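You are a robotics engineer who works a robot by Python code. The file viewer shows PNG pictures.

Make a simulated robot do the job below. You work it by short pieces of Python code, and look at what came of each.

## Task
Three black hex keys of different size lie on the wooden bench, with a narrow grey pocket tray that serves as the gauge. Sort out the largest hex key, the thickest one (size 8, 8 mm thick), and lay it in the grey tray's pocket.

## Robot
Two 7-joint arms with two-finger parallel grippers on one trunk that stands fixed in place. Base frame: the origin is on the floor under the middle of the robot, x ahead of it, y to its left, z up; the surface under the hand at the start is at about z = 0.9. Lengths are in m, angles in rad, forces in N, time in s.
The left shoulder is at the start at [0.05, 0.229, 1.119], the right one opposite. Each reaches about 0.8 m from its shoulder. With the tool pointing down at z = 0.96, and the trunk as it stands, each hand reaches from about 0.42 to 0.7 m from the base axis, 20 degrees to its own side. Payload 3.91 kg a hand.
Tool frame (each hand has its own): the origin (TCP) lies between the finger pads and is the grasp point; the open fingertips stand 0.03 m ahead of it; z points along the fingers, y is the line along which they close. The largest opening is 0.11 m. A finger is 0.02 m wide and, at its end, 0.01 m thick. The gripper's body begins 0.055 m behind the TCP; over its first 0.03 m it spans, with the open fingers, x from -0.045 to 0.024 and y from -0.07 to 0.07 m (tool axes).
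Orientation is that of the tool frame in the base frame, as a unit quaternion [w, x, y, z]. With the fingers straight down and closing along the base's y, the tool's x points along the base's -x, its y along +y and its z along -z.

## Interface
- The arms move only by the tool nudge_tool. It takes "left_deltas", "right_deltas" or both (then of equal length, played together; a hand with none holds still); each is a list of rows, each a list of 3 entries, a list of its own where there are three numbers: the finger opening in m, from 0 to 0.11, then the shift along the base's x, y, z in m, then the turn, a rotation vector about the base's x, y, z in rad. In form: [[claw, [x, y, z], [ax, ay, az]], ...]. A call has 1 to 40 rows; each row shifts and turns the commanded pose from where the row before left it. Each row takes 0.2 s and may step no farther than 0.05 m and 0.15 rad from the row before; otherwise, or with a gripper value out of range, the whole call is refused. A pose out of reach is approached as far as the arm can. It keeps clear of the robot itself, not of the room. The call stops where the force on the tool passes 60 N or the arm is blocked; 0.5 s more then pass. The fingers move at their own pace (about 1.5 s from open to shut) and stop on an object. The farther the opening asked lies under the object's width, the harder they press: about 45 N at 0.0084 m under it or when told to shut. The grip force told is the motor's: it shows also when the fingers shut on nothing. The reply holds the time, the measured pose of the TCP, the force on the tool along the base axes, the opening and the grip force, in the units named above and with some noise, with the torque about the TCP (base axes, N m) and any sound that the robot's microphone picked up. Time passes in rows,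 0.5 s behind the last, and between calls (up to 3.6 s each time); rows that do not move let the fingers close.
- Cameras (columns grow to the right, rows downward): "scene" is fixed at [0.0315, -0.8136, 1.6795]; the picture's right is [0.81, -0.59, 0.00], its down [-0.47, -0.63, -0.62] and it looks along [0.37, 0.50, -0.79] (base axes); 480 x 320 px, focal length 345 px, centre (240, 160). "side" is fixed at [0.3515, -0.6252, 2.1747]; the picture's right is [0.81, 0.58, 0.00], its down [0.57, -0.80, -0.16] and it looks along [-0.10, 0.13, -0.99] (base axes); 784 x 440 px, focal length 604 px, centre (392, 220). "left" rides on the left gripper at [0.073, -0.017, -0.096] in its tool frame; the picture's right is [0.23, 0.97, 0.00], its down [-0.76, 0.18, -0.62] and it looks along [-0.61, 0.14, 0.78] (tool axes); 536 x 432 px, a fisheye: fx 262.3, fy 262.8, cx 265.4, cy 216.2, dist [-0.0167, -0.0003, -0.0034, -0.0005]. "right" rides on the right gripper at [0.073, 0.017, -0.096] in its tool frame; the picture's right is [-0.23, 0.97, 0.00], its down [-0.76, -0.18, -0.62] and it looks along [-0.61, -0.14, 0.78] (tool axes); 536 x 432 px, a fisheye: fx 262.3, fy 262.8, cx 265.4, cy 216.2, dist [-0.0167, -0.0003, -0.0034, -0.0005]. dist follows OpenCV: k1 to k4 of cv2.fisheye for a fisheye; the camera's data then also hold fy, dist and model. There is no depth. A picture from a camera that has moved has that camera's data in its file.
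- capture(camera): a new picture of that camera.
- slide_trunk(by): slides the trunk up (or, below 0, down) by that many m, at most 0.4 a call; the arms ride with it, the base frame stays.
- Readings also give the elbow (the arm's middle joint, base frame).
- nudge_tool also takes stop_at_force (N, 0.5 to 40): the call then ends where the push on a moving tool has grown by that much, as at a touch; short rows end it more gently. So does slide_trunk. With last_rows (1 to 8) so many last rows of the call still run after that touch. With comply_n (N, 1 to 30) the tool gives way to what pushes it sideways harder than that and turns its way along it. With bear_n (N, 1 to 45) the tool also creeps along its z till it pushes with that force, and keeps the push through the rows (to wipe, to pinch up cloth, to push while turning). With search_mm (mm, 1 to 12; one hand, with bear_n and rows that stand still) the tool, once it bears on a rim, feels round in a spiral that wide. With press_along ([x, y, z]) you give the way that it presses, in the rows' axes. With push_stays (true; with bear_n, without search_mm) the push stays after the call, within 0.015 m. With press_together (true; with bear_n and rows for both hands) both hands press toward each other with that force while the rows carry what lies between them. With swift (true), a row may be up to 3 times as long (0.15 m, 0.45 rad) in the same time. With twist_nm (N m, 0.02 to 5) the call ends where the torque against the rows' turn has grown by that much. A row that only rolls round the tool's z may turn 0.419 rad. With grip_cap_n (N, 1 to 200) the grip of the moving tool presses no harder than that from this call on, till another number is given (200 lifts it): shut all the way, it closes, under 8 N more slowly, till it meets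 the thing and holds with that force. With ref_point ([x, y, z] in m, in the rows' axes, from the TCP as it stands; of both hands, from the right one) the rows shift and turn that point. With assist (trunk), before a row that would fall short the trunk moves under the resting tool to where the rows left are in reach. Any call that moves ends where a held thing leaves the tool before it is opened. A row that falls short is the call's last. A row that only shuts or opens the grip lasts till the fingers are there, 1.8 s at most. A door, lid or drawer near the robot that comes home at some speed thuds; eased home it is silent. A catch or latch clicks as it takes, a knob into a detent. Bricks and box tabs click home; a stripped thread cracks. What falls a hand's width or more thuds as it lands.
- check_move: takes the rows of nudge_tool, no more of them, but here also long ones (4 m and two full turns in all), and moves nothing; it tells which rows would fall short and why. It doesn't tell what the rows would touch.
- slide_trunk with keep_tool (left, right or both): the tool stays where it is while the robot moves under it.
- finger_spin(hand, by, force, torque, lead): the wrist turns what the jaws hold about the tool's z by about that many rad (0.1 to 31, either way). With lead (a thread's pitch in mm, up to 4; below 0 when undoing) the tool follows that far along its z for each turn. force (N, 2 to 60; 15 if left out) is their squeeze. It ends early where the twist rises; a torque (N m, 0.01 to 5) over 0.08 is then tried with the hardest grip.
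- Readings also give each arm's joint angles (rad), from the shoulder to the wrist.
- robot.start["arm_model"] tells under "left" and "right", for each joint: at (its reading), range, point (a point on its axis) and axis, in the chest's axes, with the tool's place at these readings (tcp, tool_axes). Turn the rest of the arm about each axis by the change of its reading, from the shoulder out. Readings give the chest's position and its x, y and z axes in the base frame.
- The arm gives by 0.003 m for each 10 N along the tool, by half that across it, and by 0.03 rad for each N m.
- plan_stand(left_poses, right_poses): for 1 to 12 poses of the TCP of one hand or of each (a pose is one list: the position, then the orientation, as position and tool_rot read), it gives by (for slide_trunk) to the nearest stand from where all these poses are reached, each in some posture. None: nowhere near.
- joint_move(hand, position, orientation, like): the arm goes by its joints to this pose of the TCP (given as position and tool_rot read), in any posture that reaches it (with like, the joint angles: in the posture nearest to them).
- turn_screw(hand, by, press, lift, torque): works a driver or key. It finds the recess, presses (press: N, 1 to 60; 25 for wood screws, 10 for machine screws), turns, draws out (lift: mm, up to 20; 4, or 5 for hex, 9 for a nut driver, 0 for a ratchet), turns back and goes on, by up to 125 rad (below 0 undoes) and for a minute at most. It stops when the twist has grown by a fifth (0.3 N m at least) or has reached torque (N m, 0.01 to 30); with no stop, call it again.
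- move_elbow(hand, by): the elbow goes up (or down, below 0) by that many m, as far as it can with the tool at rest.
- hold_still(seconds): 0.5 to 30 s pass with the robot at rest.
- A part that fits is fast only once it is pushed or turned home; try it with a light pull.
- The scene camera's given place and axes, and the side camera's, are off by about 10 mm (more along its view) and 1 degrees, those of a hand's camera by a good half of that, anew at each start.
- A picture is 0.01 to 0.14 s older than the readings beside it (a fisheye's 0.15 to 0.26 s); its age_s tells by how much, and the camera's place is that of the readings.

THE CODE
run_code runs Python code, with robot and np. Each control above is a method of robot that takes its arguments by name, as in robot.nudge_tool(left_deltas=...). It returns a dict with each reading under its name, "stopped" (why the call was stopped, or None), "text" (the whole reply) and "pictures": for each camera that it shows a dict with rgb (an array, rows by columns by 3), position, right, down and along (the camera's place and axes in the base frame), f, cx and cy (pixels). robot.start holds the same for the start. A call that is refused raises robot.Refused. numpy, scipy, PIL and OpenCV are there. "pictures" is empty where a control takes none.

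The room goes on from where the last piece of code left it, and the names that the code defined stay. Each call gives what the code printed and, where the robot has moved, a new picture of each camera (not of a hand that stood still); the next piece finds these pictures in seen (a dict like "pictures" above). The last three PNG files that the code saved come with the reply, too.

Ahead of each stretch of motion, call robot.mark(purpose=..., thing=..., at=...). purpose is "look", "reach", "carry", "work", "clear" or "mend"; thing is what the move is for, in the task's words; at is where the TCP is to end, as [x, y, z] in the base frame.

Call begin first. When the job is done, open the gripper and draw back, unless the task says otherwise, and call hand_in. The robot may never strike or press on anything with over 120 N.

Request:
begin()

```text
The code runs in /workdir/runs/start0.
t: 0.0
left_position: [0.3454, -0.0618, 1.2006]
left_tool_rot: [0.0, 0.0, 1.0, 0.0]
left_contact_force: [-0.3, 0.0, -0.6]
left_moment: [0.01, 0.03, 0.04]
left_grip_width: 0.1098
left_finger_force: 0.1
left_joint angles: [2.042, -0.002, -1.216, 1.374, -1.14, 1.972, -1.592]
left_elbow: [0.3238, 0.2112, 1.2653]
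right_position: [0.3695, -0.4307, 1.1106]
right_tool_rot: [0.0, 0.0, 1.0, 0.0]
right_contact_force: [-0.9, -0.2, -0.7]
right_moment: [0.0, -0.01, 0.02]
right_grip_width: 0.1101
right_finger_force: 0.0
right_joint angles: [-0.066, 2.051, 0.274, 1.763, -1.061, 1.655, -2.845]
right_elbow: [0.0796, -0.5006, 1.2644]
trunk travel left (down, up): [-0.339, 0.164]
chest position: [-0.0003, -0.0006, 1.1181]
chest axes: [[1.0, 0.0, 0.0], [0.0, 1.0, 0.0], [0.0, 0.0, 1.0]]
at 0 s; pictures: scene, right, left, side
```

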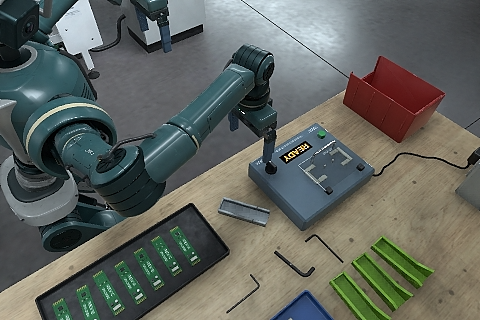

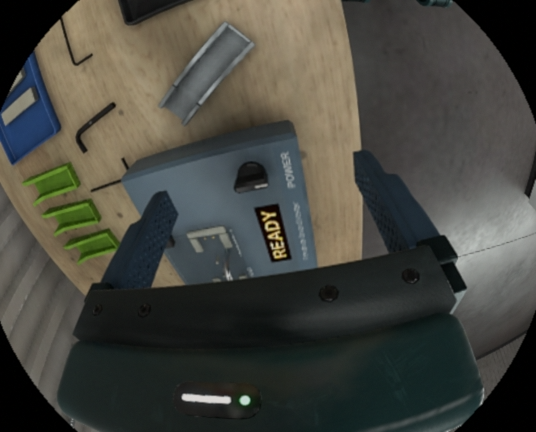

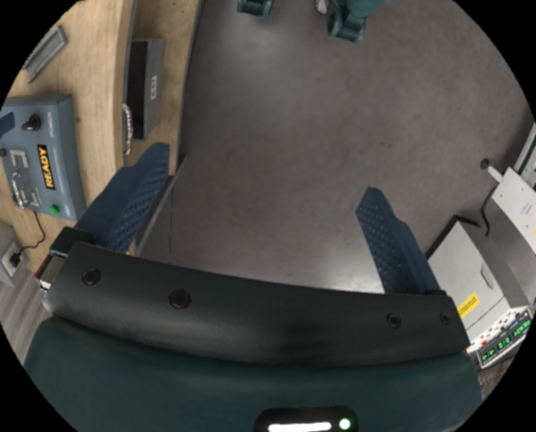

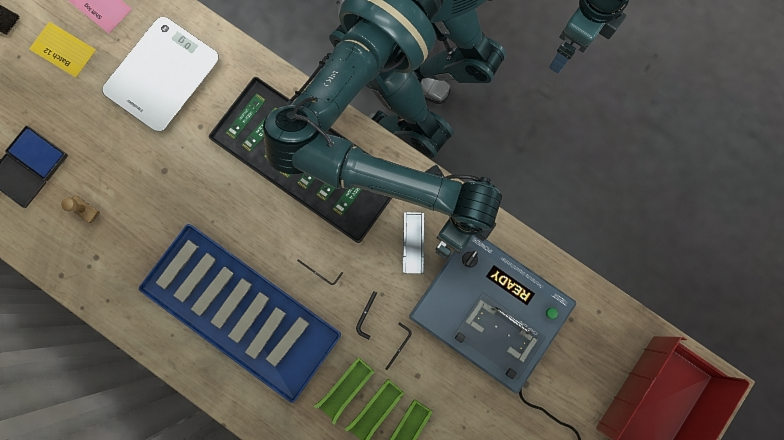

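```python
from PIL import Image
import cv2
P=robot.start['pictures']
for k,v in P.items():
    print(k,{a:(b if a!='rgb' else b.shape) for a,b in v.items()})
print(robot.start.keys())
print(robot.start['arm_model'])
def crop(pic,box,s,name):
    im=Image.fromarray(pic['rgb'] if isinstance(pic,dict) else pic).crop(box)
    im=im.resize((im.width*s,im.height*s),Image.BICUBIC); im.save(name)
crop(P['side'],(280,190,460,390),5,'side.png')
crop(P['scene'],(200,180,360,320),6,'scene.png')
crop(P['right'],(30,0,290,210),4,'right.png')
```

```text
scene {'position': array([ 0.0315, -0.8136,  1.6795]), 'right': array([ 0.8053, -0.5928,  0.    ]), 'down': array([-0.466 , -0.633 , -0.6181]), 'along': array([ 0.3665,  0.4978, -0.7861]), 'f': 345.4, 'cx': 240.0, 'cy': 160.0, 'age_s': 0.13, 'rgb': (320, 480, 3)}
right {'position': array([ 0.2961, -0.4143,  1.2064]), 'right': array([ 2.289e-01,  9.734e-01, -5.000e-04]), 'down': array([ 0.7609, -0.1786,  0.6239]), 'along': array([ 0.6072, -0.1433, -0.7816]), 'f': 262.3, 'cx': 265.4, 'cy': 216.2, 'fy': 262.8, 'dist': array([-0.0167, -0.0003, -0.0034, -0.0005]), 'model': 'fisheye', 'age_s': 0.187, 'rgb': (432, 536, 3)}
left {'position': array([ 0.2741, -0.0791,  1.2961]), 'right': array([-2.273e-01,  9.738e-01, -8.000e-04]), 'down': array([0.7608, 0.1782, 0.624 ]), 'along': array([ 0.6078,  0.1412, -0.7814]), 'f': 262.3, 'cx': 265.4, 'cy': 216.2, 'fy': 262.8, 'dist': array([-0.0167, -0.0003, -0.0034, -0.0005]), 'model': 'fisheye', 'age_s': 0.218, 'rgb': (432, 536, 3)}
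side {'position': array([ 0.3515, -0.6252,  2.1747]), 'right': array([0.8138, 0.5812, 0.    ]), 'down': array([ 0.5733, -0.8028, -0.164 ]), 'along': array([-0.0953,  0.1334, -0.9865]), 'f': 604.4, 'cx': 392.0, 'cy': 220.0, 'age_s': 0.136, 'rgb': (440, 784, 3)}
dict_keys(['stopped', 'text', 't', 'left_position', 'left_tool_rot', 'left_contact_force', 'left_moment', 'left_grip_width', 'left_finger_force', 'left_joint angles', 'left_elbow', 'right_position', 'right_tool_rot', 'right_contact_force', 'right_moment', 'right_grip_width', 'right_finger_force', 'right_joint angles', 'right_elbow', 'trunk travel left (down, up)', 'chest position', 'chest axes', 'pictures', 'arm_model'])
{'left': {'at': [2.04169, -0.00244, -1.21702, 1.3734, -1.1397, 1.97222, -1.59104], 'range': [[-1.15192, 2.96706], [-0.40143, 2.56563], [-2.56563, 2.56563], [0.03491, 2.51327], [-2.86234, 2.86234], [-2.00713, 2.00713], [-3.00197, 3.00197]], 'point': [[0.05, 0.1646, 0.0], [0.05, 0.229, 0.0], [0.1329, 0.2288, 0.0422], [0.3231, 0.2095, 0.1468], [0.343, 0.1248, 0.192], [0.3468, -0.063, 0.2717], [0.3468, -0.063, 0.2167]], 'axis': [[0.0, -1.0, 0.0], [-0.4537, 0.0, 0.8912], [-0.8911, 0.0024, -0.4537], [0.4249, -0.3464, -0.8363], [-0.0187, 0.9203, -0.3907], [0.9998, 0.0202, -0.0001], [0.0001, 0.0, 1.0]], 'slides': [False, False, False, False, False, False, False], 'tcp': [0.3468, -0.063, 0.0817], 'tool_axes': [[-1.0, 0.0, 0.0001], [0.0, 1.0, 0.0], [-0.0001, 0.0, -1.0]]}, 'right': {'at': [-0.06562, 2.05094, 0.27332, 1.76331, -1.06168, 1.6551, -2.84436], 'range': [[-1.15192, 2.96706], [-0.40143, 2.56563], [-2.56563, 2.56563], [0.03491, 2.51327], [-2.86234, 2.86234], [-2.00713, 2.00713], [-3.00197, 3.00197]], 'point': [[0.05, -0.1646, 0.0], [0.05, -0.229, 0.0], [0.0528, -0.3115, 0.0429], [0.0789, -0.5015, 0.1464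], [0.1747, -0.4903, 0.1642], [0.3691, -0.4308, 0.1814], [0.3691, -0.4308, 0.1264]], 'axis': [[0.0, -1.0, 0.0], [-0.9978, 0.0, 0.0656], [0.0303, -0.8869, 0.4609], [-0.2134, 0.4448, 0.8699], [0.9527, 0.2921, 0.0843], [-0.2931, 0.9561, -0.0004], [0.0003, -0.0003, -1.0]], 'slides': [False, False, False, False, False, False, False], 'tcp': [0.3691, -0.4308, -0.0086], 'tool_axes': [[-1.0, -0.0003, -0.0003], [-0.0003, 1.0, -0.0003], [0.0003, -0.0003, -1.0]]}}
at 0 s; pictures: side.png, scene.png, right.png
```

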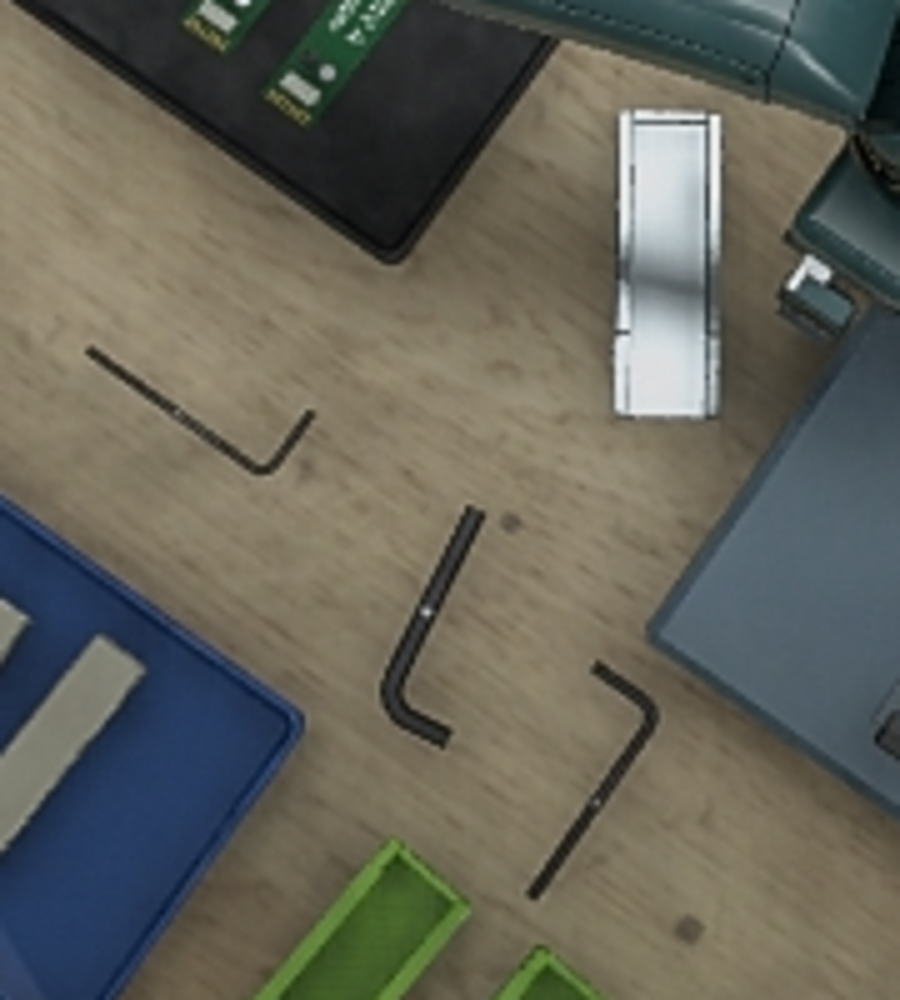

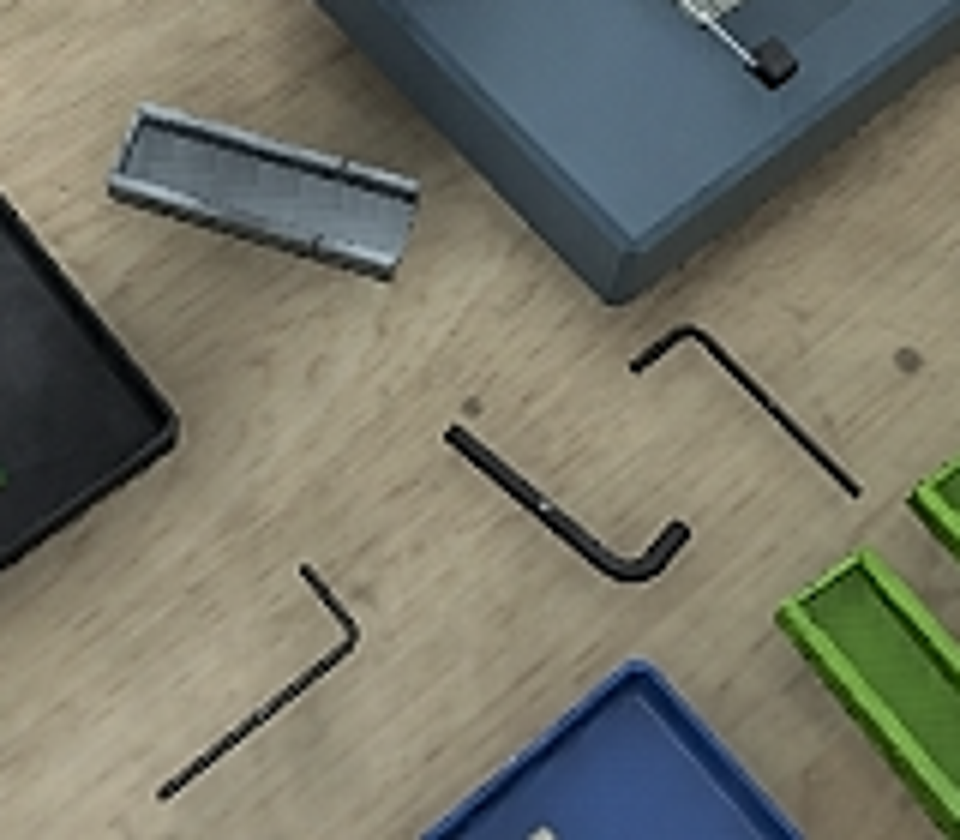

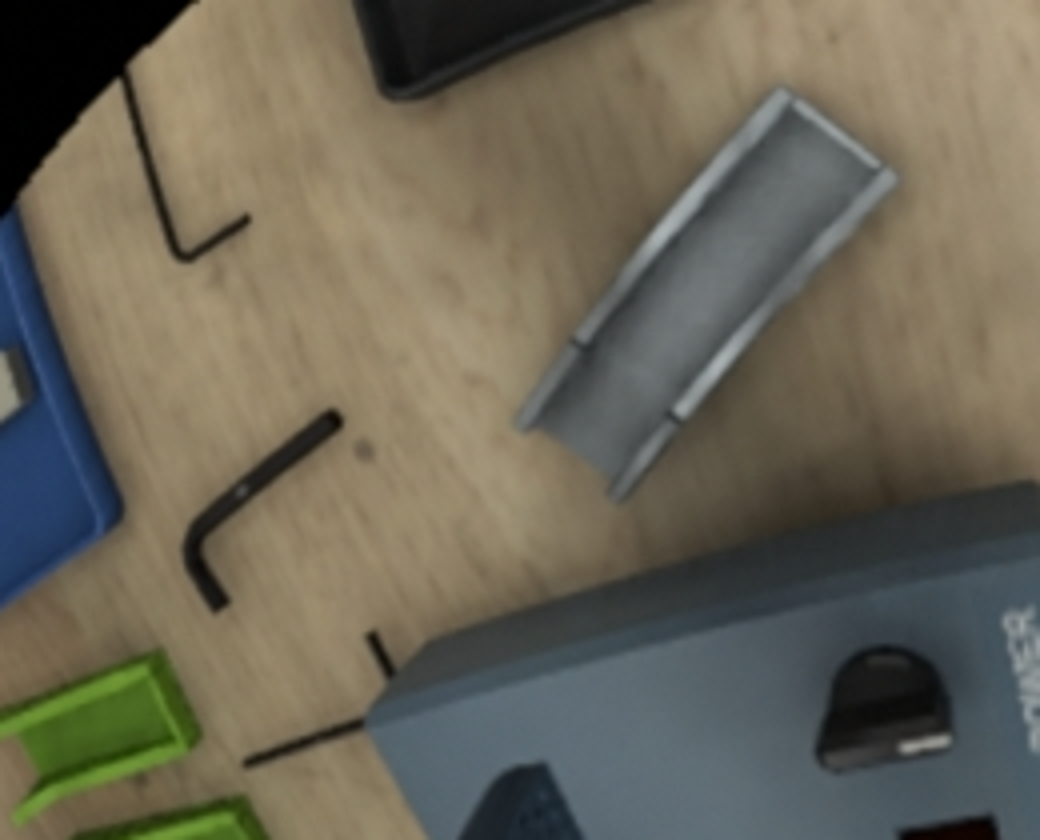

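```python
def ray(p,u,v):
    if p.get('model')=='fisheye':
        K=np.array([[p['f'],0,p['cx']],[0,p['fy'],p['cy']],[0,0,1.]])
        xy=cv2.fisheye.undistortPoints(np.array([[[u,v]]],float),K,np.array(p['dist'],float))[0,0]
    else: xy=((u-p['cx'])/p['f'],(v-p['cy'])/p['f'])
    d=xy[0]*np.array(p['right'])+xy[1]*np.array(p['down'])+np.array(p['along'])
    return np.array(p['position']),d/np.linalg.norm(d)
def onz(p,u,v,z):
    o,d=ray(p,u,v); return o+d*(z-o[2])/d[2]
def proj(p,X):
    X=np.array(X,float)-p['position']; c=np.array([X@p['right'],X@p['down'],X@p['along']])
    if p.get('model')=='fisheye':
        r=np.hypot(c[0],c[1]); th=np.arctan2(r,c[2]); k=p['dist']
        td=th*(1+k[0]*th**2+k[1]*th**4+k[2]*th**6+k[3]*th**8)
        return np.array([p['cx']+p['f']*td*c[0]/r,p['cy']+p['fy']*td*c[1]/r])
    return np.array([p['cx']+p['f']*c[0]/c[2],p['cy']+p['f']*c[1]/c[2]])
def tri(rs):
    A=np.zeros((3,3));b=np.zeros(3)
    for o,d in rs:
        M=np.eye(3)-np.outer(d,d);A+=M;b+=M@o
    X=np.linalg.solve(A,b)
    return X,[round(float(np.linalg.norm(np.cross(X-o,d))),4) for o,d in rs]
def S(x,y): return (280+x/5-.5,190+y/5-.5)
def C(x,y): return (200+x/6-.5,180+y/6-.5)
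def R(x,y): return (30+x/4-.5,y/4-.5)
pts={'key long end':(S(476,510),C(450,431),R(338,415)),
'key short end':(S(449,741),C(686,526),R(222,606)),
'key dot':(S(426,611),C(545,507),R(242,491)),
'spot':(S(511,522),C(471,406),R(364,450)),
'thin short end':(S(313,411),C(303,566),R(249,217)),
'mid long end':(S(532,897),C(859,494),R(246,765)),
'mid short end':(S(595,665),C(632,370),R(372,633)),
'tray backL':(S(619,111),C(108,186),R(783,87)),
'tray backR':(S(720,114),C(141,104),R(899,177)),
'tray frontL':(S(615,415),C(392,270),R(515,425)),
'tray frontR':(S(717,417),C(419,185),R(620,502)),
}
np.set_printoptions(precision=4,suppress=True)
for k,(s,c,r) in pts.items():
    rs=[ray(P['side'],*s),ray(P['scene'],*c),ray(P['right'],*r)]
    print(k,*tri(rs))
    print('    ',onz(P['side'],*s,.9),onz(P['scene'],*c,.9),onz(P['right'],*r,.9))
```

```text
key long end [ 0.2945 -0.5988  0.9264] [0.006, 0.006, 0.0118]
     [ 0.2872 -0.5976  0.9   ] [ 0.2972 -0.591   0.9   ] [ 0.3072 -0.6188  0.9   ]
key short end [ 0.3388 -0.6792  0.9258] [0.0048, 0.0034, 0.008]
     [ 0.3337 -0.6812  0.9   ] [ 0.3456 -0.6744  0.9   ] [ 0.3516 -0.7042  0.9   ]
key dot [ 0.3022 -0.6435  0.9295] [0.0062, 0.0054, 0.0115]
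     [ 0.2947 -0.6437  0.9   ] [ 0.3069 -0.6366  0.9   ] [ 0.3155 -0.6701  0.9   ]
spot [ 0.3084 -0.595   0.9259] [0.0055, 0.0065, 0.0117]
     [ 0.302  -0.5931  0.9   ] [ 0.3107 -0.5879  0.9   ] [ 0.3223 -0.6145  0.9   ]
thin short end [ 0.2183 -0.6065  0.92  ] [0.0093, 0.0058, 0.015]
     [ 0.207  -0.6039  0.9   ] [ 0.2175 -0.5994  0.9   ] [ 0.2284 -0.6243  0.9   ]
mid long end [ 0.4003 -0.709   0.9255] [0.0033, 0.0036, 0.0064]
     [ 0.3983 -0.7124  0.9   ] [ 0.4086 -0.7049  0.9   ] [ 0.417  -0.7364  0.9   ]
mid short end [ 0.3675 -0.621   0.9279] [0.0028, 0.006, 0.0087]
     [ 0.3649 -0.6208  0.9   ] [ 0.3731 -0.6146  0.9   ] [ 0.3845 -0.6438  0.9   ]
tray backL [ 0.2491 -0.4374  0.9341] [0.0115, 0.0084, 0.019]
     [ 0.2376 -0.4241  0.9   ] [ 0.2502 -0.4188  0.9   ] [ 0.2617 -0.4511  0.9   ]
tray backR [ 0.2818 -0.4158  0.9412] [0.0101, 0.0097, 0.0178]
     [ 0.2736 -0.4     0.9   ] [ 0.2851 -0.3932  0.9   ] [ 0.2968 -0.4272  0.9   ]
tray frontL [ 0.317  -0.5365  0.9407] [0.0047, 0.0084, 0.0126]
     [ 0.3116 -0.5312  0.9   ] [ 0.3232 -0.5222  0.9   ] [ 0.3345 -0.5593  0.9   ]
tray frontR [ 0.3487 -0.5139  0.9448] [0.0032, 0.0088, 0.0104]
     [ 0.347  -0.5069  0.9   ] [ 0.358  -0.4976  0.9   ] [ 0.3699 -0.5353  0.9   ]
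at 0 s; pictures: none, as the robot has not moved
```

```python
def avg(cam,n=8):
    L=[robot.capture(camera=cam)['pictures'][cam] for _ in range(n)]
    p=dict(L[-1]); p['f32']=np.mean([l['rgb'].astype(np.float32) for l in L],0); p['rgb']=p['f32'].round().clip(0,255).astype(np.uint8)
    for k in('position','right','down','along'): p[k]=np.mean([l[k] for l in L],0)
    return p
A0={c:avg(c) for c in('side','scene','right','left')}
def crop(pic,box,s,name,g=1.0):
    a=pic['f32'] if 'f32' in pic else pic['rgb'].astype(np.float32)
    a=a[box[1]:box[3],box[0]:box[2]]
    a=cv2.resize(a,None,fx=s,fy=s,interpolation=cv2.INTER_CUBIC).clip(0,255)
    a=255*(a/255)**g
    Image.fromarray(a.astype(np.uint8)).save(name)
crop(A0['side'],(340,200,440,350),8,'side.png')
crop(A0['scene'],(210,190,280,235),16,'scene.png')
crop(A0['left'],(10,15,85,95),12,'left.png')
```

```text
at 0 s; pictures: side.png, scene.png, left.png
```

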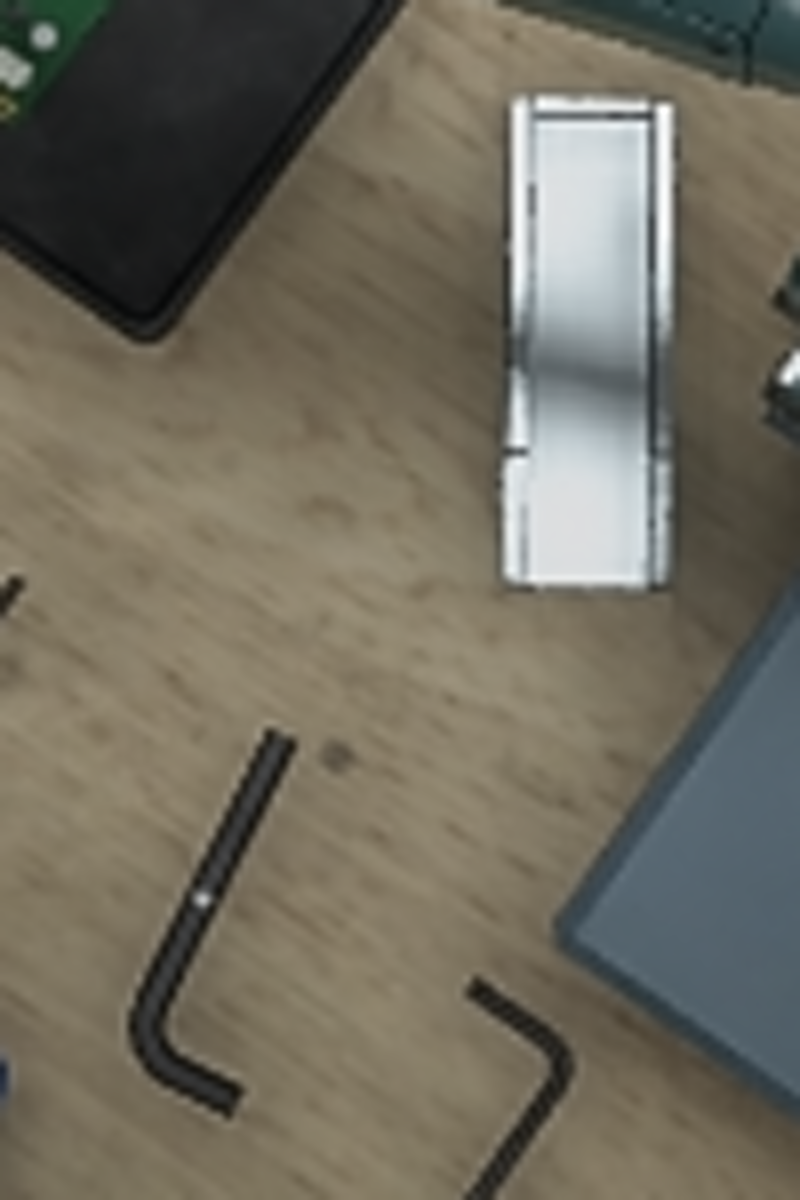

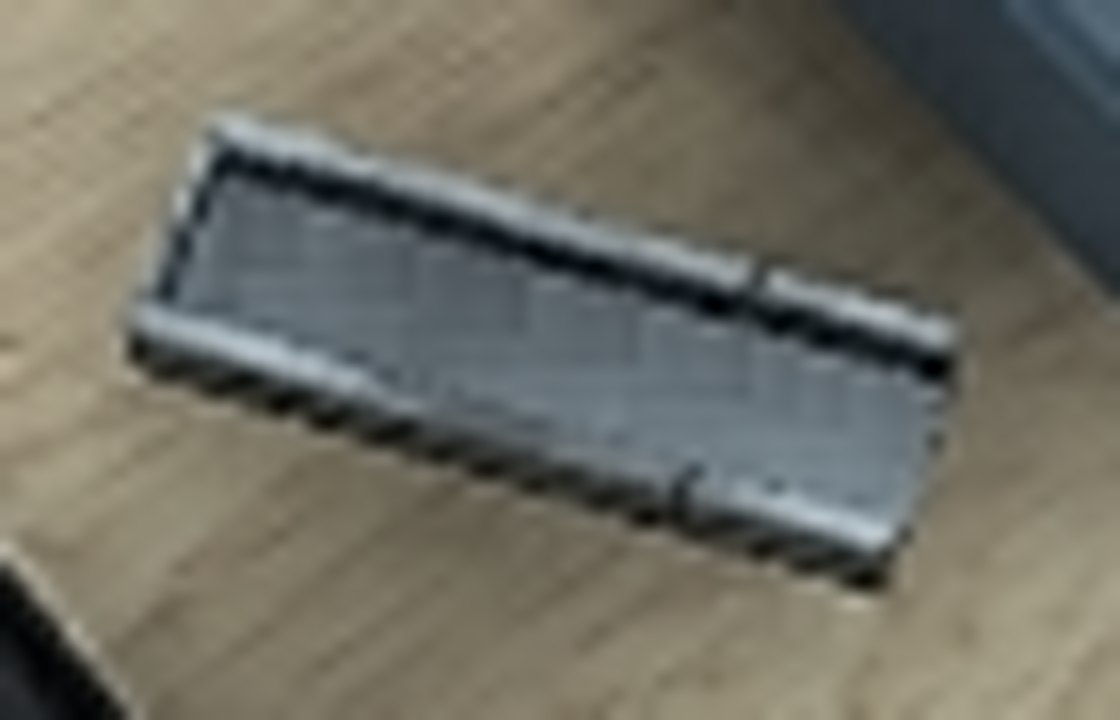

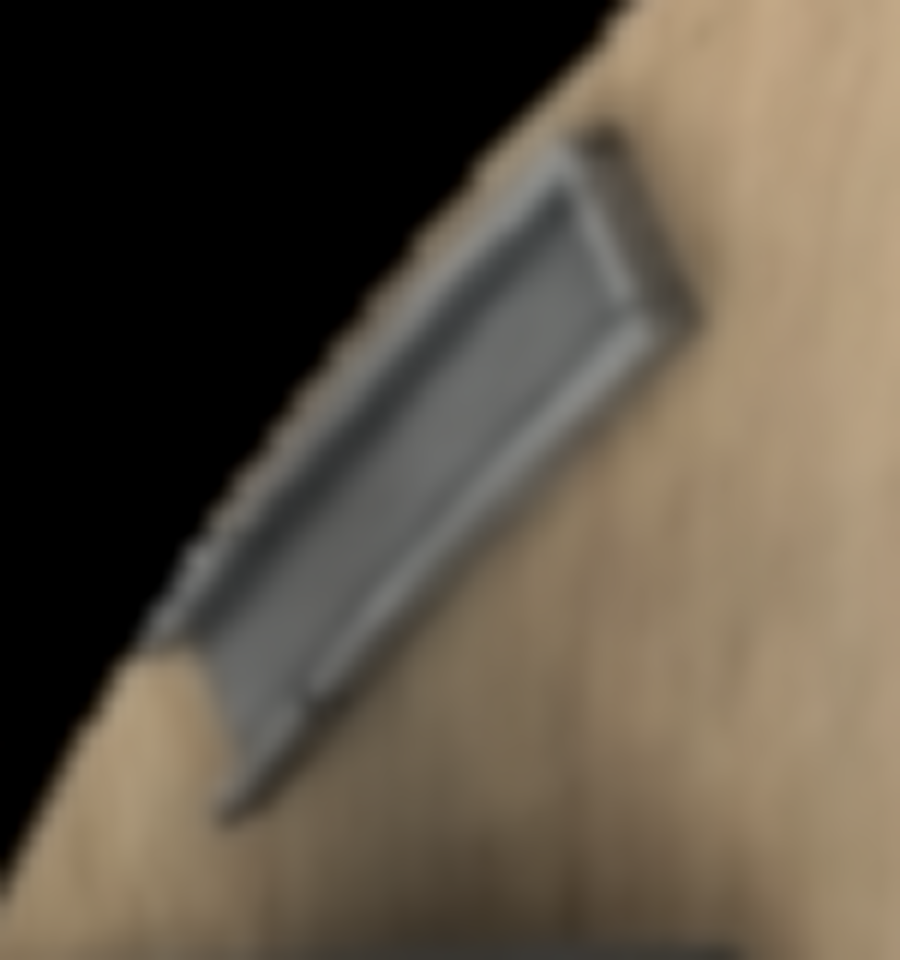

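```python
def projN(p,X):
    X=np.asarray(X,float)-p['position']; c=np.stack([X@p['right'],X@p['down'],X@p['along']],-1)
    if p.get('model')=='fisheye':
        r=np.hypot(c[...,0],c[...,1])+1e-12; th=np.arctan2(r,c[...,2]); k=p['dist']
        td=th*(1+k[0]*th**2+k[1]*th**4+k[2]*th**6+k[3]*th**8)
        return np.stack([p['cx']+p['f']*td*c[...,0]/r,p['cy']+p['fy']*td*c[...,1]/r],-1)
    return np.stack([p['cx']+p['f']*c[...,0]/c[...,2],p['cy']+p['f']*c[...,1]/c[...,2]],-1)
def ortho(p,c,ang,z,W,H,res=0.0002):
    # picture's down = direction ang ; right = ang+90deg (seen from above)
    d=np.array([np.cos(ang),np.sin(ang),0]); r=np.array([-np.sin(ang),np.cos(ang),0])
    us=(np.arange(int(round(W/res)))-W/res/2)*res; vs=(np.arange(int(round(H/res)))-H/res/2)*res
    X=np.array([c[0],c[1],z])+us[None,:,None]*r+vs[:,None,None]*d
    uv=projN(p,X).astype(np.float32)
    a=p['f32'] if 'f32' in p else p['rgb'].astype(np.float32)
    return cv2.remap(a,uv[...,0],uv[...,1],cv2.INTER_CUBIC).clip(0,255)
def save(a,n): Image.fromarray(np.asarray(a).clip(0,255).astype(np.uint8)).save(n)
at=np.arctan2(-0.108,0.073); ak=np.arctan2(-0.0513,0.0083)
o1=ortho(A0['right'],(0.315,-0.490),at,0.912,0.07,0.16)
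o2=ortho(A0['right'],(0.330,-0.660),ak,0.904,0.07,0.16)
o3=ortho(A0['side'],(0.293,-0.467),at,0.912,0.07,0.16)
o4=ortho(A0['side'],(0.310,-0.640),ak,0.904,0.07,0.16)
save(np.hstack([o1,o2,o3,o4]),'o.png')
crop(A0['right'],(110,100,330,290),4,'box_r.png')
crop(A0['scene'],(235,110,385,240),6,'box_c.png')
```

```text
at 0 s; pictures: o.png, box_r.png, box_c.png
```

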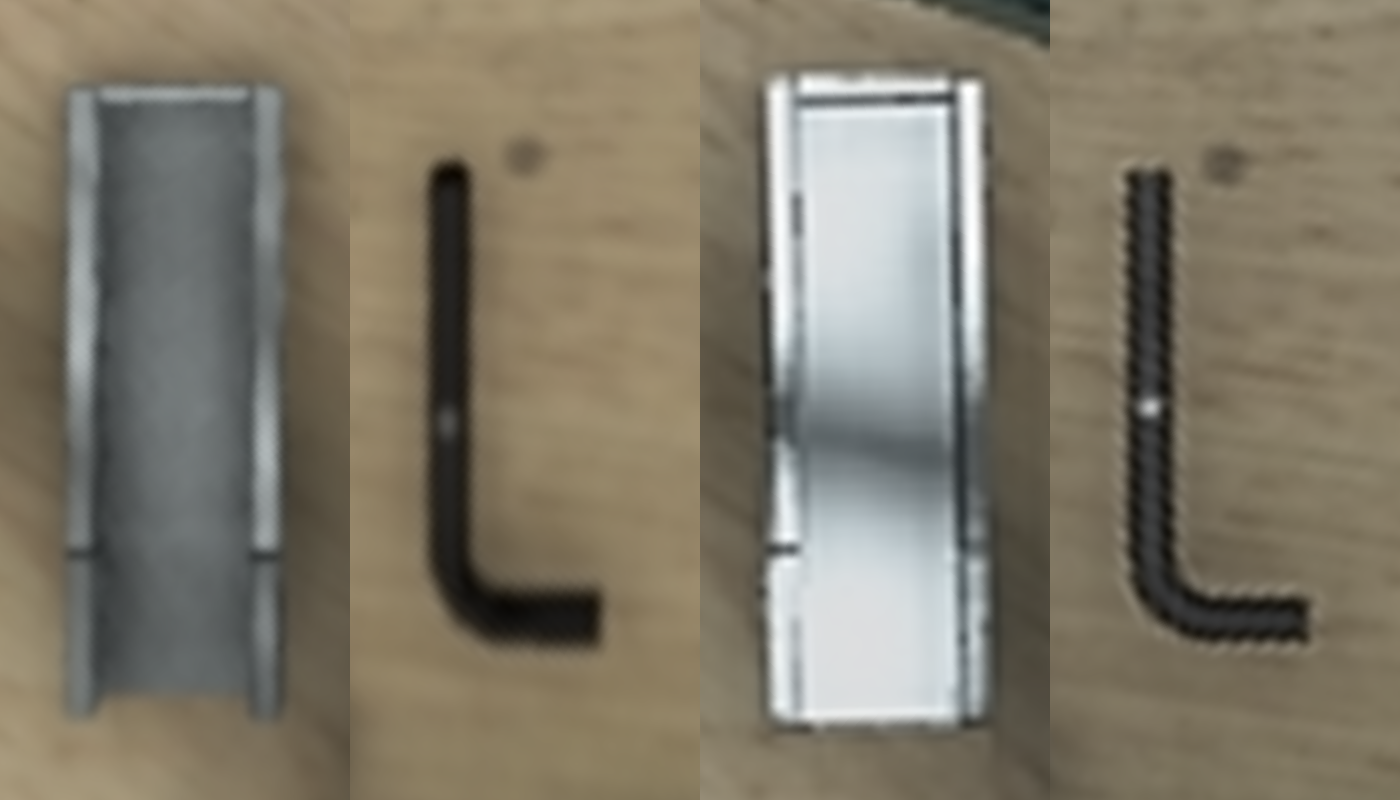

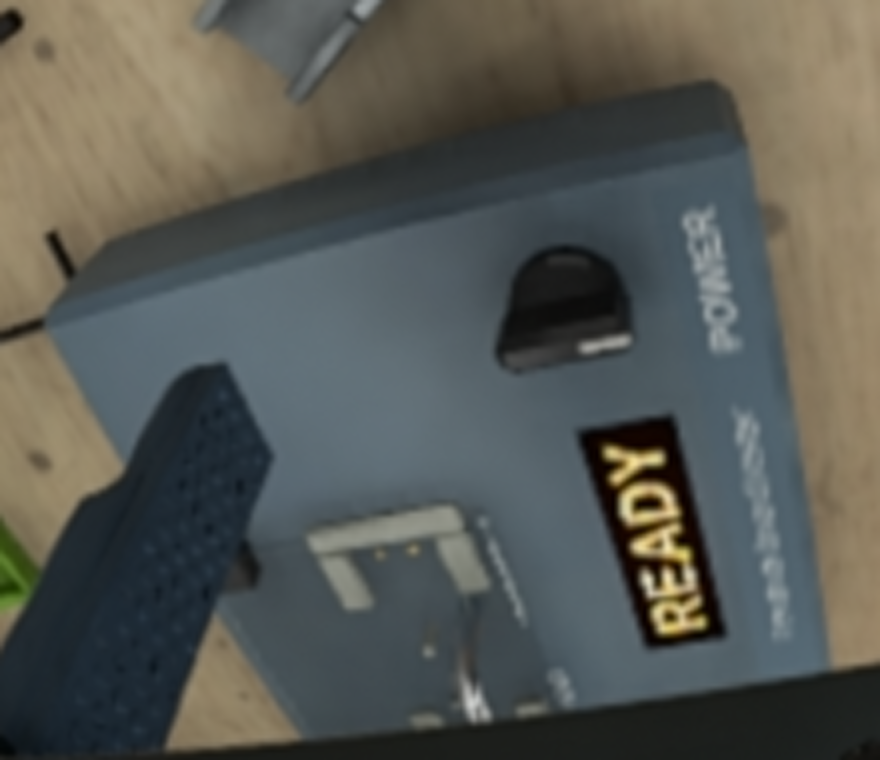

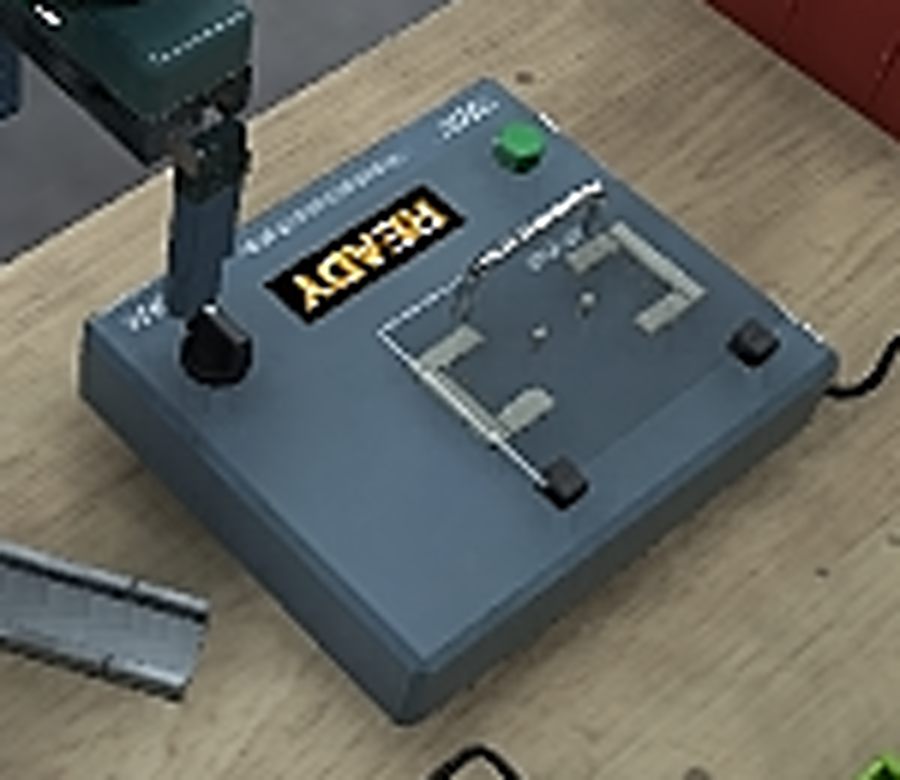

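```python
from scipy.spatial.transform import Rotation as Rot
def q2R(q): return Rot.from_quat([q[1],q[2],q[3],q[0]]).as_matrix()
r=robot.capture(camera='right'); print({k:v for k,v in r.items() if k!='pictures'})
p=A0['right']; T0=np.array(robot.start['right_position']); R0=q2R(robot.start['right_tool_rot'])
def cropm(pic,box,s,marks=(),g=1.0):
    a=pic['f32'] if 'f32' in pic else pic['rgb'].astype(np.float32)
    a=cv2.resize(a[box[1]:box[3],box[0]:box[2]],None,fx=s,fy=s,interpolation=cv2.INTER_CUBIC).clip(0,255)
    a=(255*(a/255)**g).astype(np.uint8).copy()
    for m in marks: cv2.circle(a,(int(round((m[0]+.5-box[0])*s)),int(round((m[1]+.5-box[1])*s))),3,(255,0,0),-1)
    return a
mk=[proj(p,T0+R0@np.array([x,y,z])) for x in(-.01,.01) for y in(-.065,-.055,.055,.065) for z in (.03,0)]
save(np.hstack([cropm(p,(110,170,200,270),8,mk,.6),cropm(p,(340,135,430,235),8,mk,.6)]),'f.png')
def smooth(n):
    t=np.arange(n+1)/n; return t*t*(3-2*t)
def rows_path(Pts,yaws,claws):
    return [[float(claws[i]),[float(x) for x in Pts[i]-Pts[i-1]],[0,0,float(yaws[i]-yaws[i-1])]] for i in range(1,len(Pts))]
yaw_g=ak   # tool -x along the key, toward its bend
H=np.array([0.312,-0.665,0.985]); n=15; s=smooth(n)
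Pts=T0+np.outer(s,H-T0); Pts[:,2]=T0[2]+(H[2]-T0[2])*s**1.6
rows=rows_path(Pts,yaw_g*s,0.11+(0.034-0.11)*s)
print(np.degrees(yaw_g),np.degrees(at))
print(robot.check_move(right_deltas=rows+[[.034,[0,0,-.054],[0,0,0]],[0,[0,0,.05],[0,0,0]],[0,[0,.18,0],[0,0,.44]],[0,[0,0,-.04],[0,0,.3]]])['text'])
```

```text
{'stopped': None, 'text': 'taken', 'taken': ''}
-80.80956334774675 -55.94421969906757
every row is in reach
at 0 s; pictures: scene, side, f.png
```

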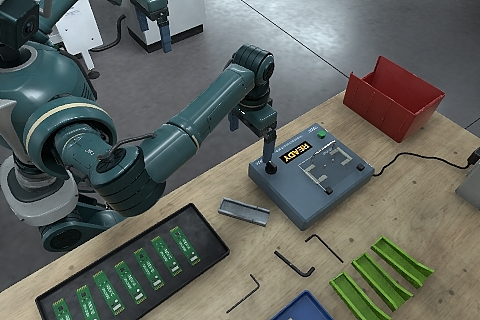

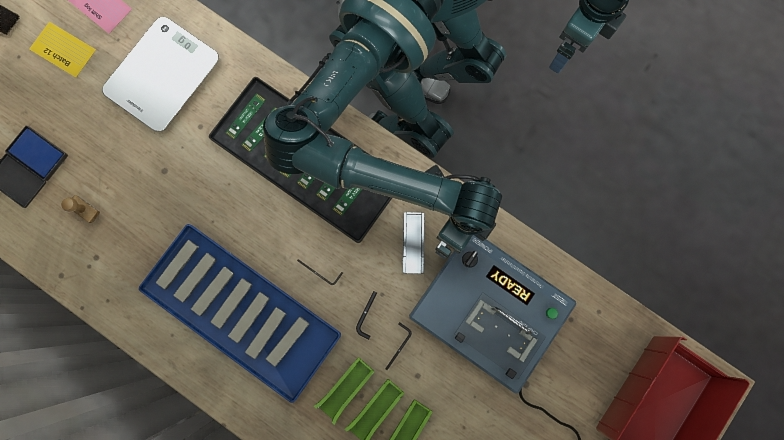

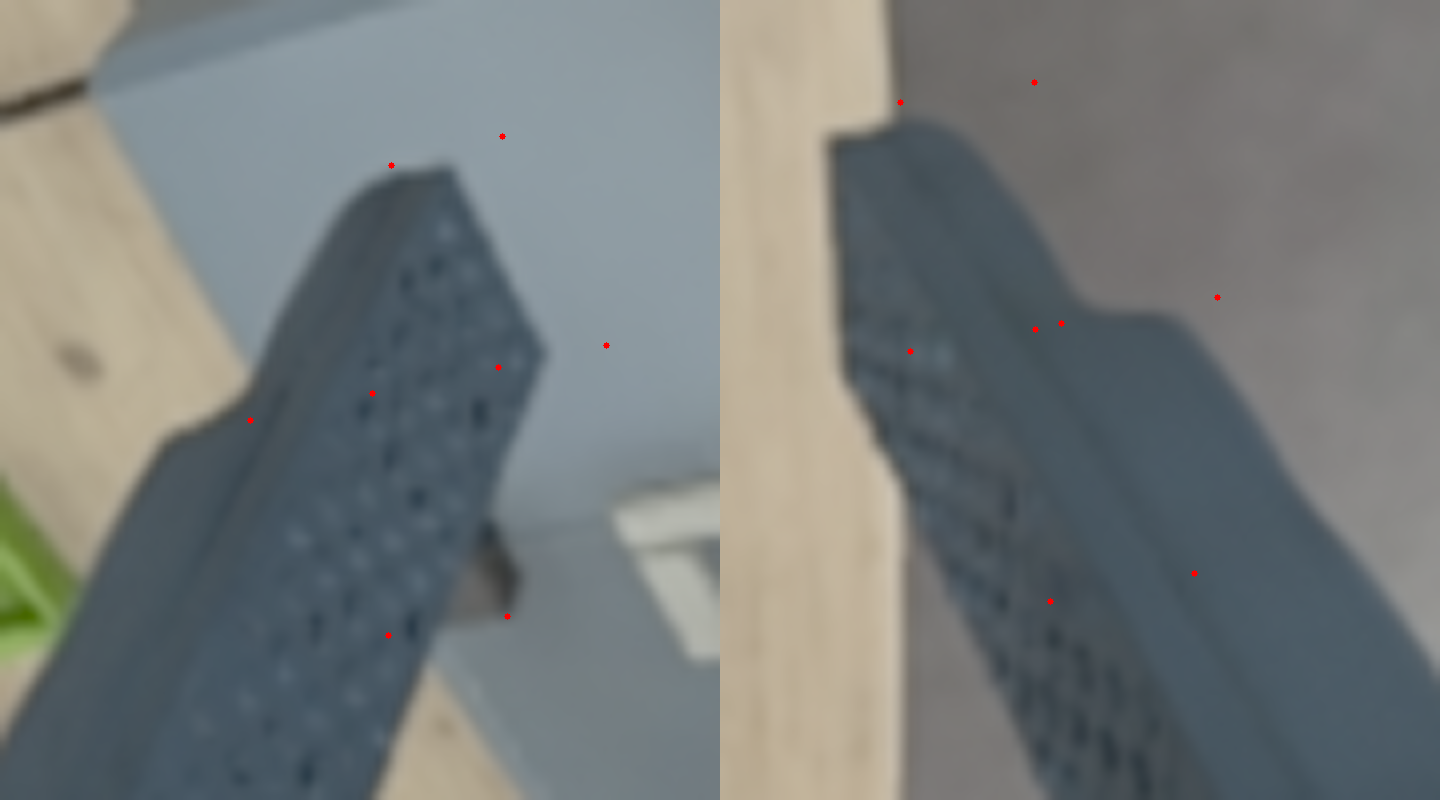

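```python
robot.mark(purpose='reach',thing='largest hex key',at=[0.313,-0.665,0.932])
H=np.array([0.313,-0.665,0.985])
Pts=T0+np.outer(s,H-T0); Pts[:,2]=T0[2]+(H[2]-T0[2])*s**1.6
rows=rows_path(Pts,yaw_g*s,0.11+(0.034-0.11)*s)
r1=robot.nudge_tool(right_deltas=rows)
print(r1['text'])
A1={c:avg(c) for c in('right','side','scene')}
print({k:v for k,v in A1['right'].items() if k not in('rgb','f32')})
save(cropm(A1['right'],(0,0,536,432),2),'r1.png')
```

```text
t: 3.5
left_position: [0.3454, -0.0617, 1.2006]
left_tool_rot: [0.0, 0.0, 1.0, 0.0]
left_contact_force: [0.6, 0.5, -0.1]
left_moment: [0.04, 0.02, 0.0]
left_grip_width: 0.1098
left_finger_force: 0.1
left_joint angles: [2.042, -0.002, -1.216, 1.374, -1.14, 1.972, -1.592]
left_elbow: [0.3209, 0.2129, 1.2662]
right_position: [0.3132, -0.6642, 0.9852]
right_tool_rot: [-0.002, 0.647, 0.762, 0.001]
right_contact_force: [0.1, 0.1, -0.5]
right_moment: [0.01, 0.01, 0.0]
right_grip_width: 0.0354
right_finger_force: 0.0
right_joint angles: [0.351, 1.815, -0.49, 1.286, -1.312, 1.517, -2.126]
right_elbow: [0.0456, -0.5337, 1.1869]
right joints allow a turn about the tool's z of: [5.934, -0.873]
trunk travel left (down, up): [-0.339, 0.164]
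chest position: [-0.0003, -0.0005, 1.1181]
chest axes: [[1.0, 0.0, 0.0], [0.0, 1.0, -0.0001], [0.0, 0.0001, 1.0]]
{'position': array([ 0.3186, -0.5899,  1.0817]), 'right': array([ 0.9977, -0.0671, -0.0028]), 'down': array([-0.0509, -0.7824,  0.6208]), 'along': array([-0.0439, -0.6192, -0.784 ]), 'f': 262.3, 'cx': 265.4, 'cy': 216.2, 'fy': 262.8, 'dist': array([-0.0167, -0.0003, -0.0034, -0.0005]), 'model': 'fisheye', 'age_s': 0.18}
at 4 s; pictures: scene, right, side, r1.png
```

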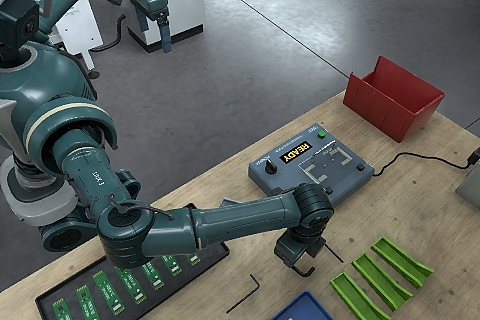

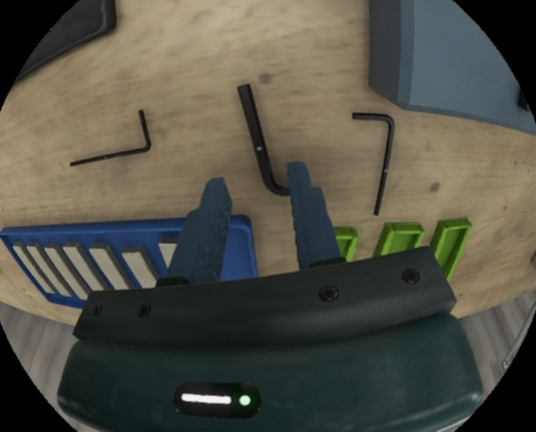

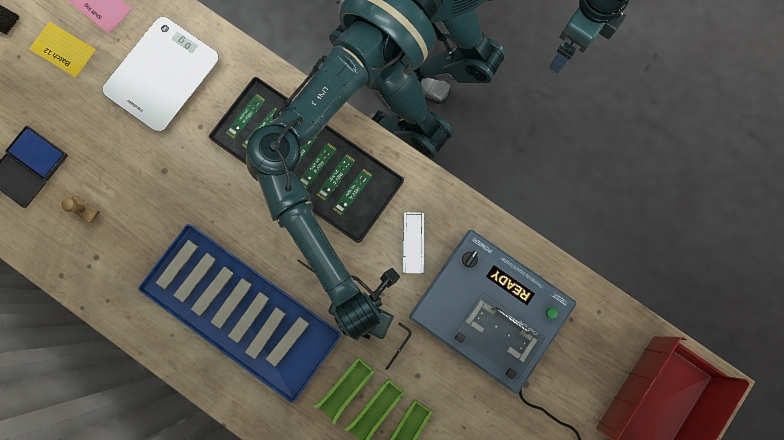

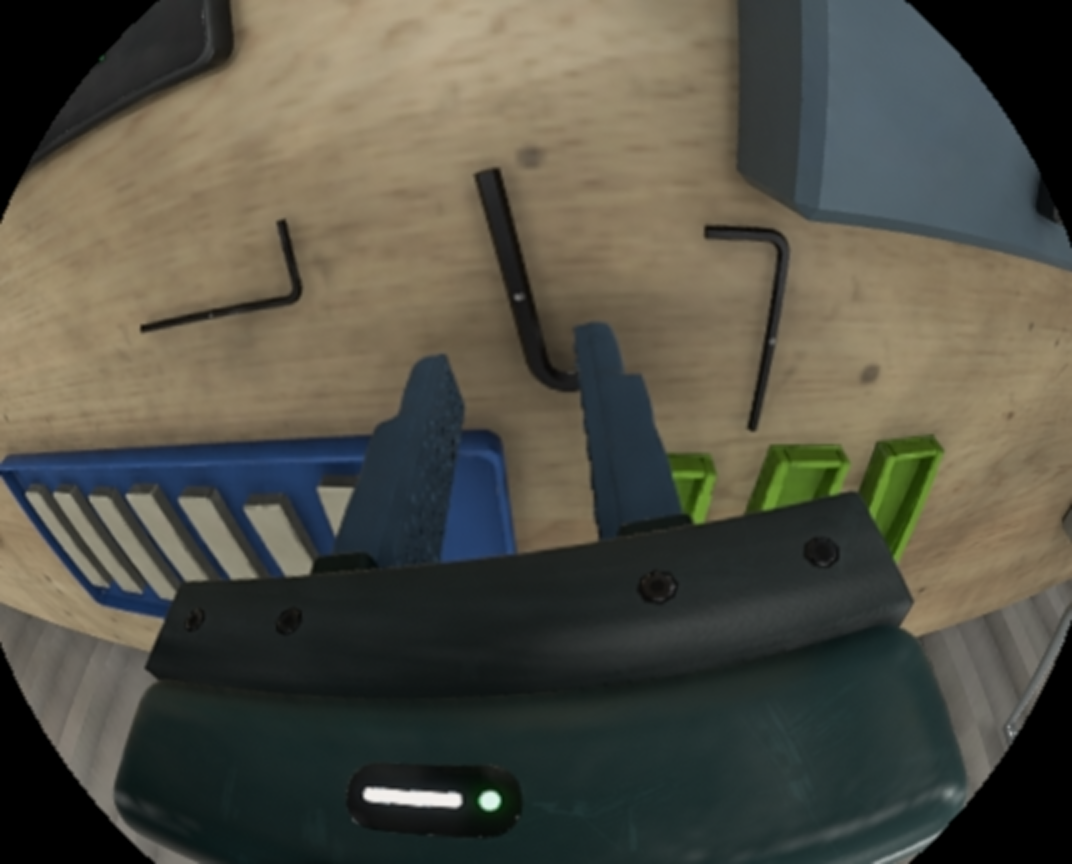

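```python
cen=(0.32,-0.64); a0=-np.pi/2; W,Hh,res=0.36,0.28,0.0005
oa=ortho(A0['right'],cen,a0,0.9,W,Hh,res); ob=ortho(A1['right'],cen,a0,0.9,W,Hh,res)
save(np.hstack([oa,ob]),'o.png')
save(cropm(A1['right'],(190,150,330,230),9,(),.6),'f.png')
```

```text
at 4 s; pictures: o.png, f.png
```

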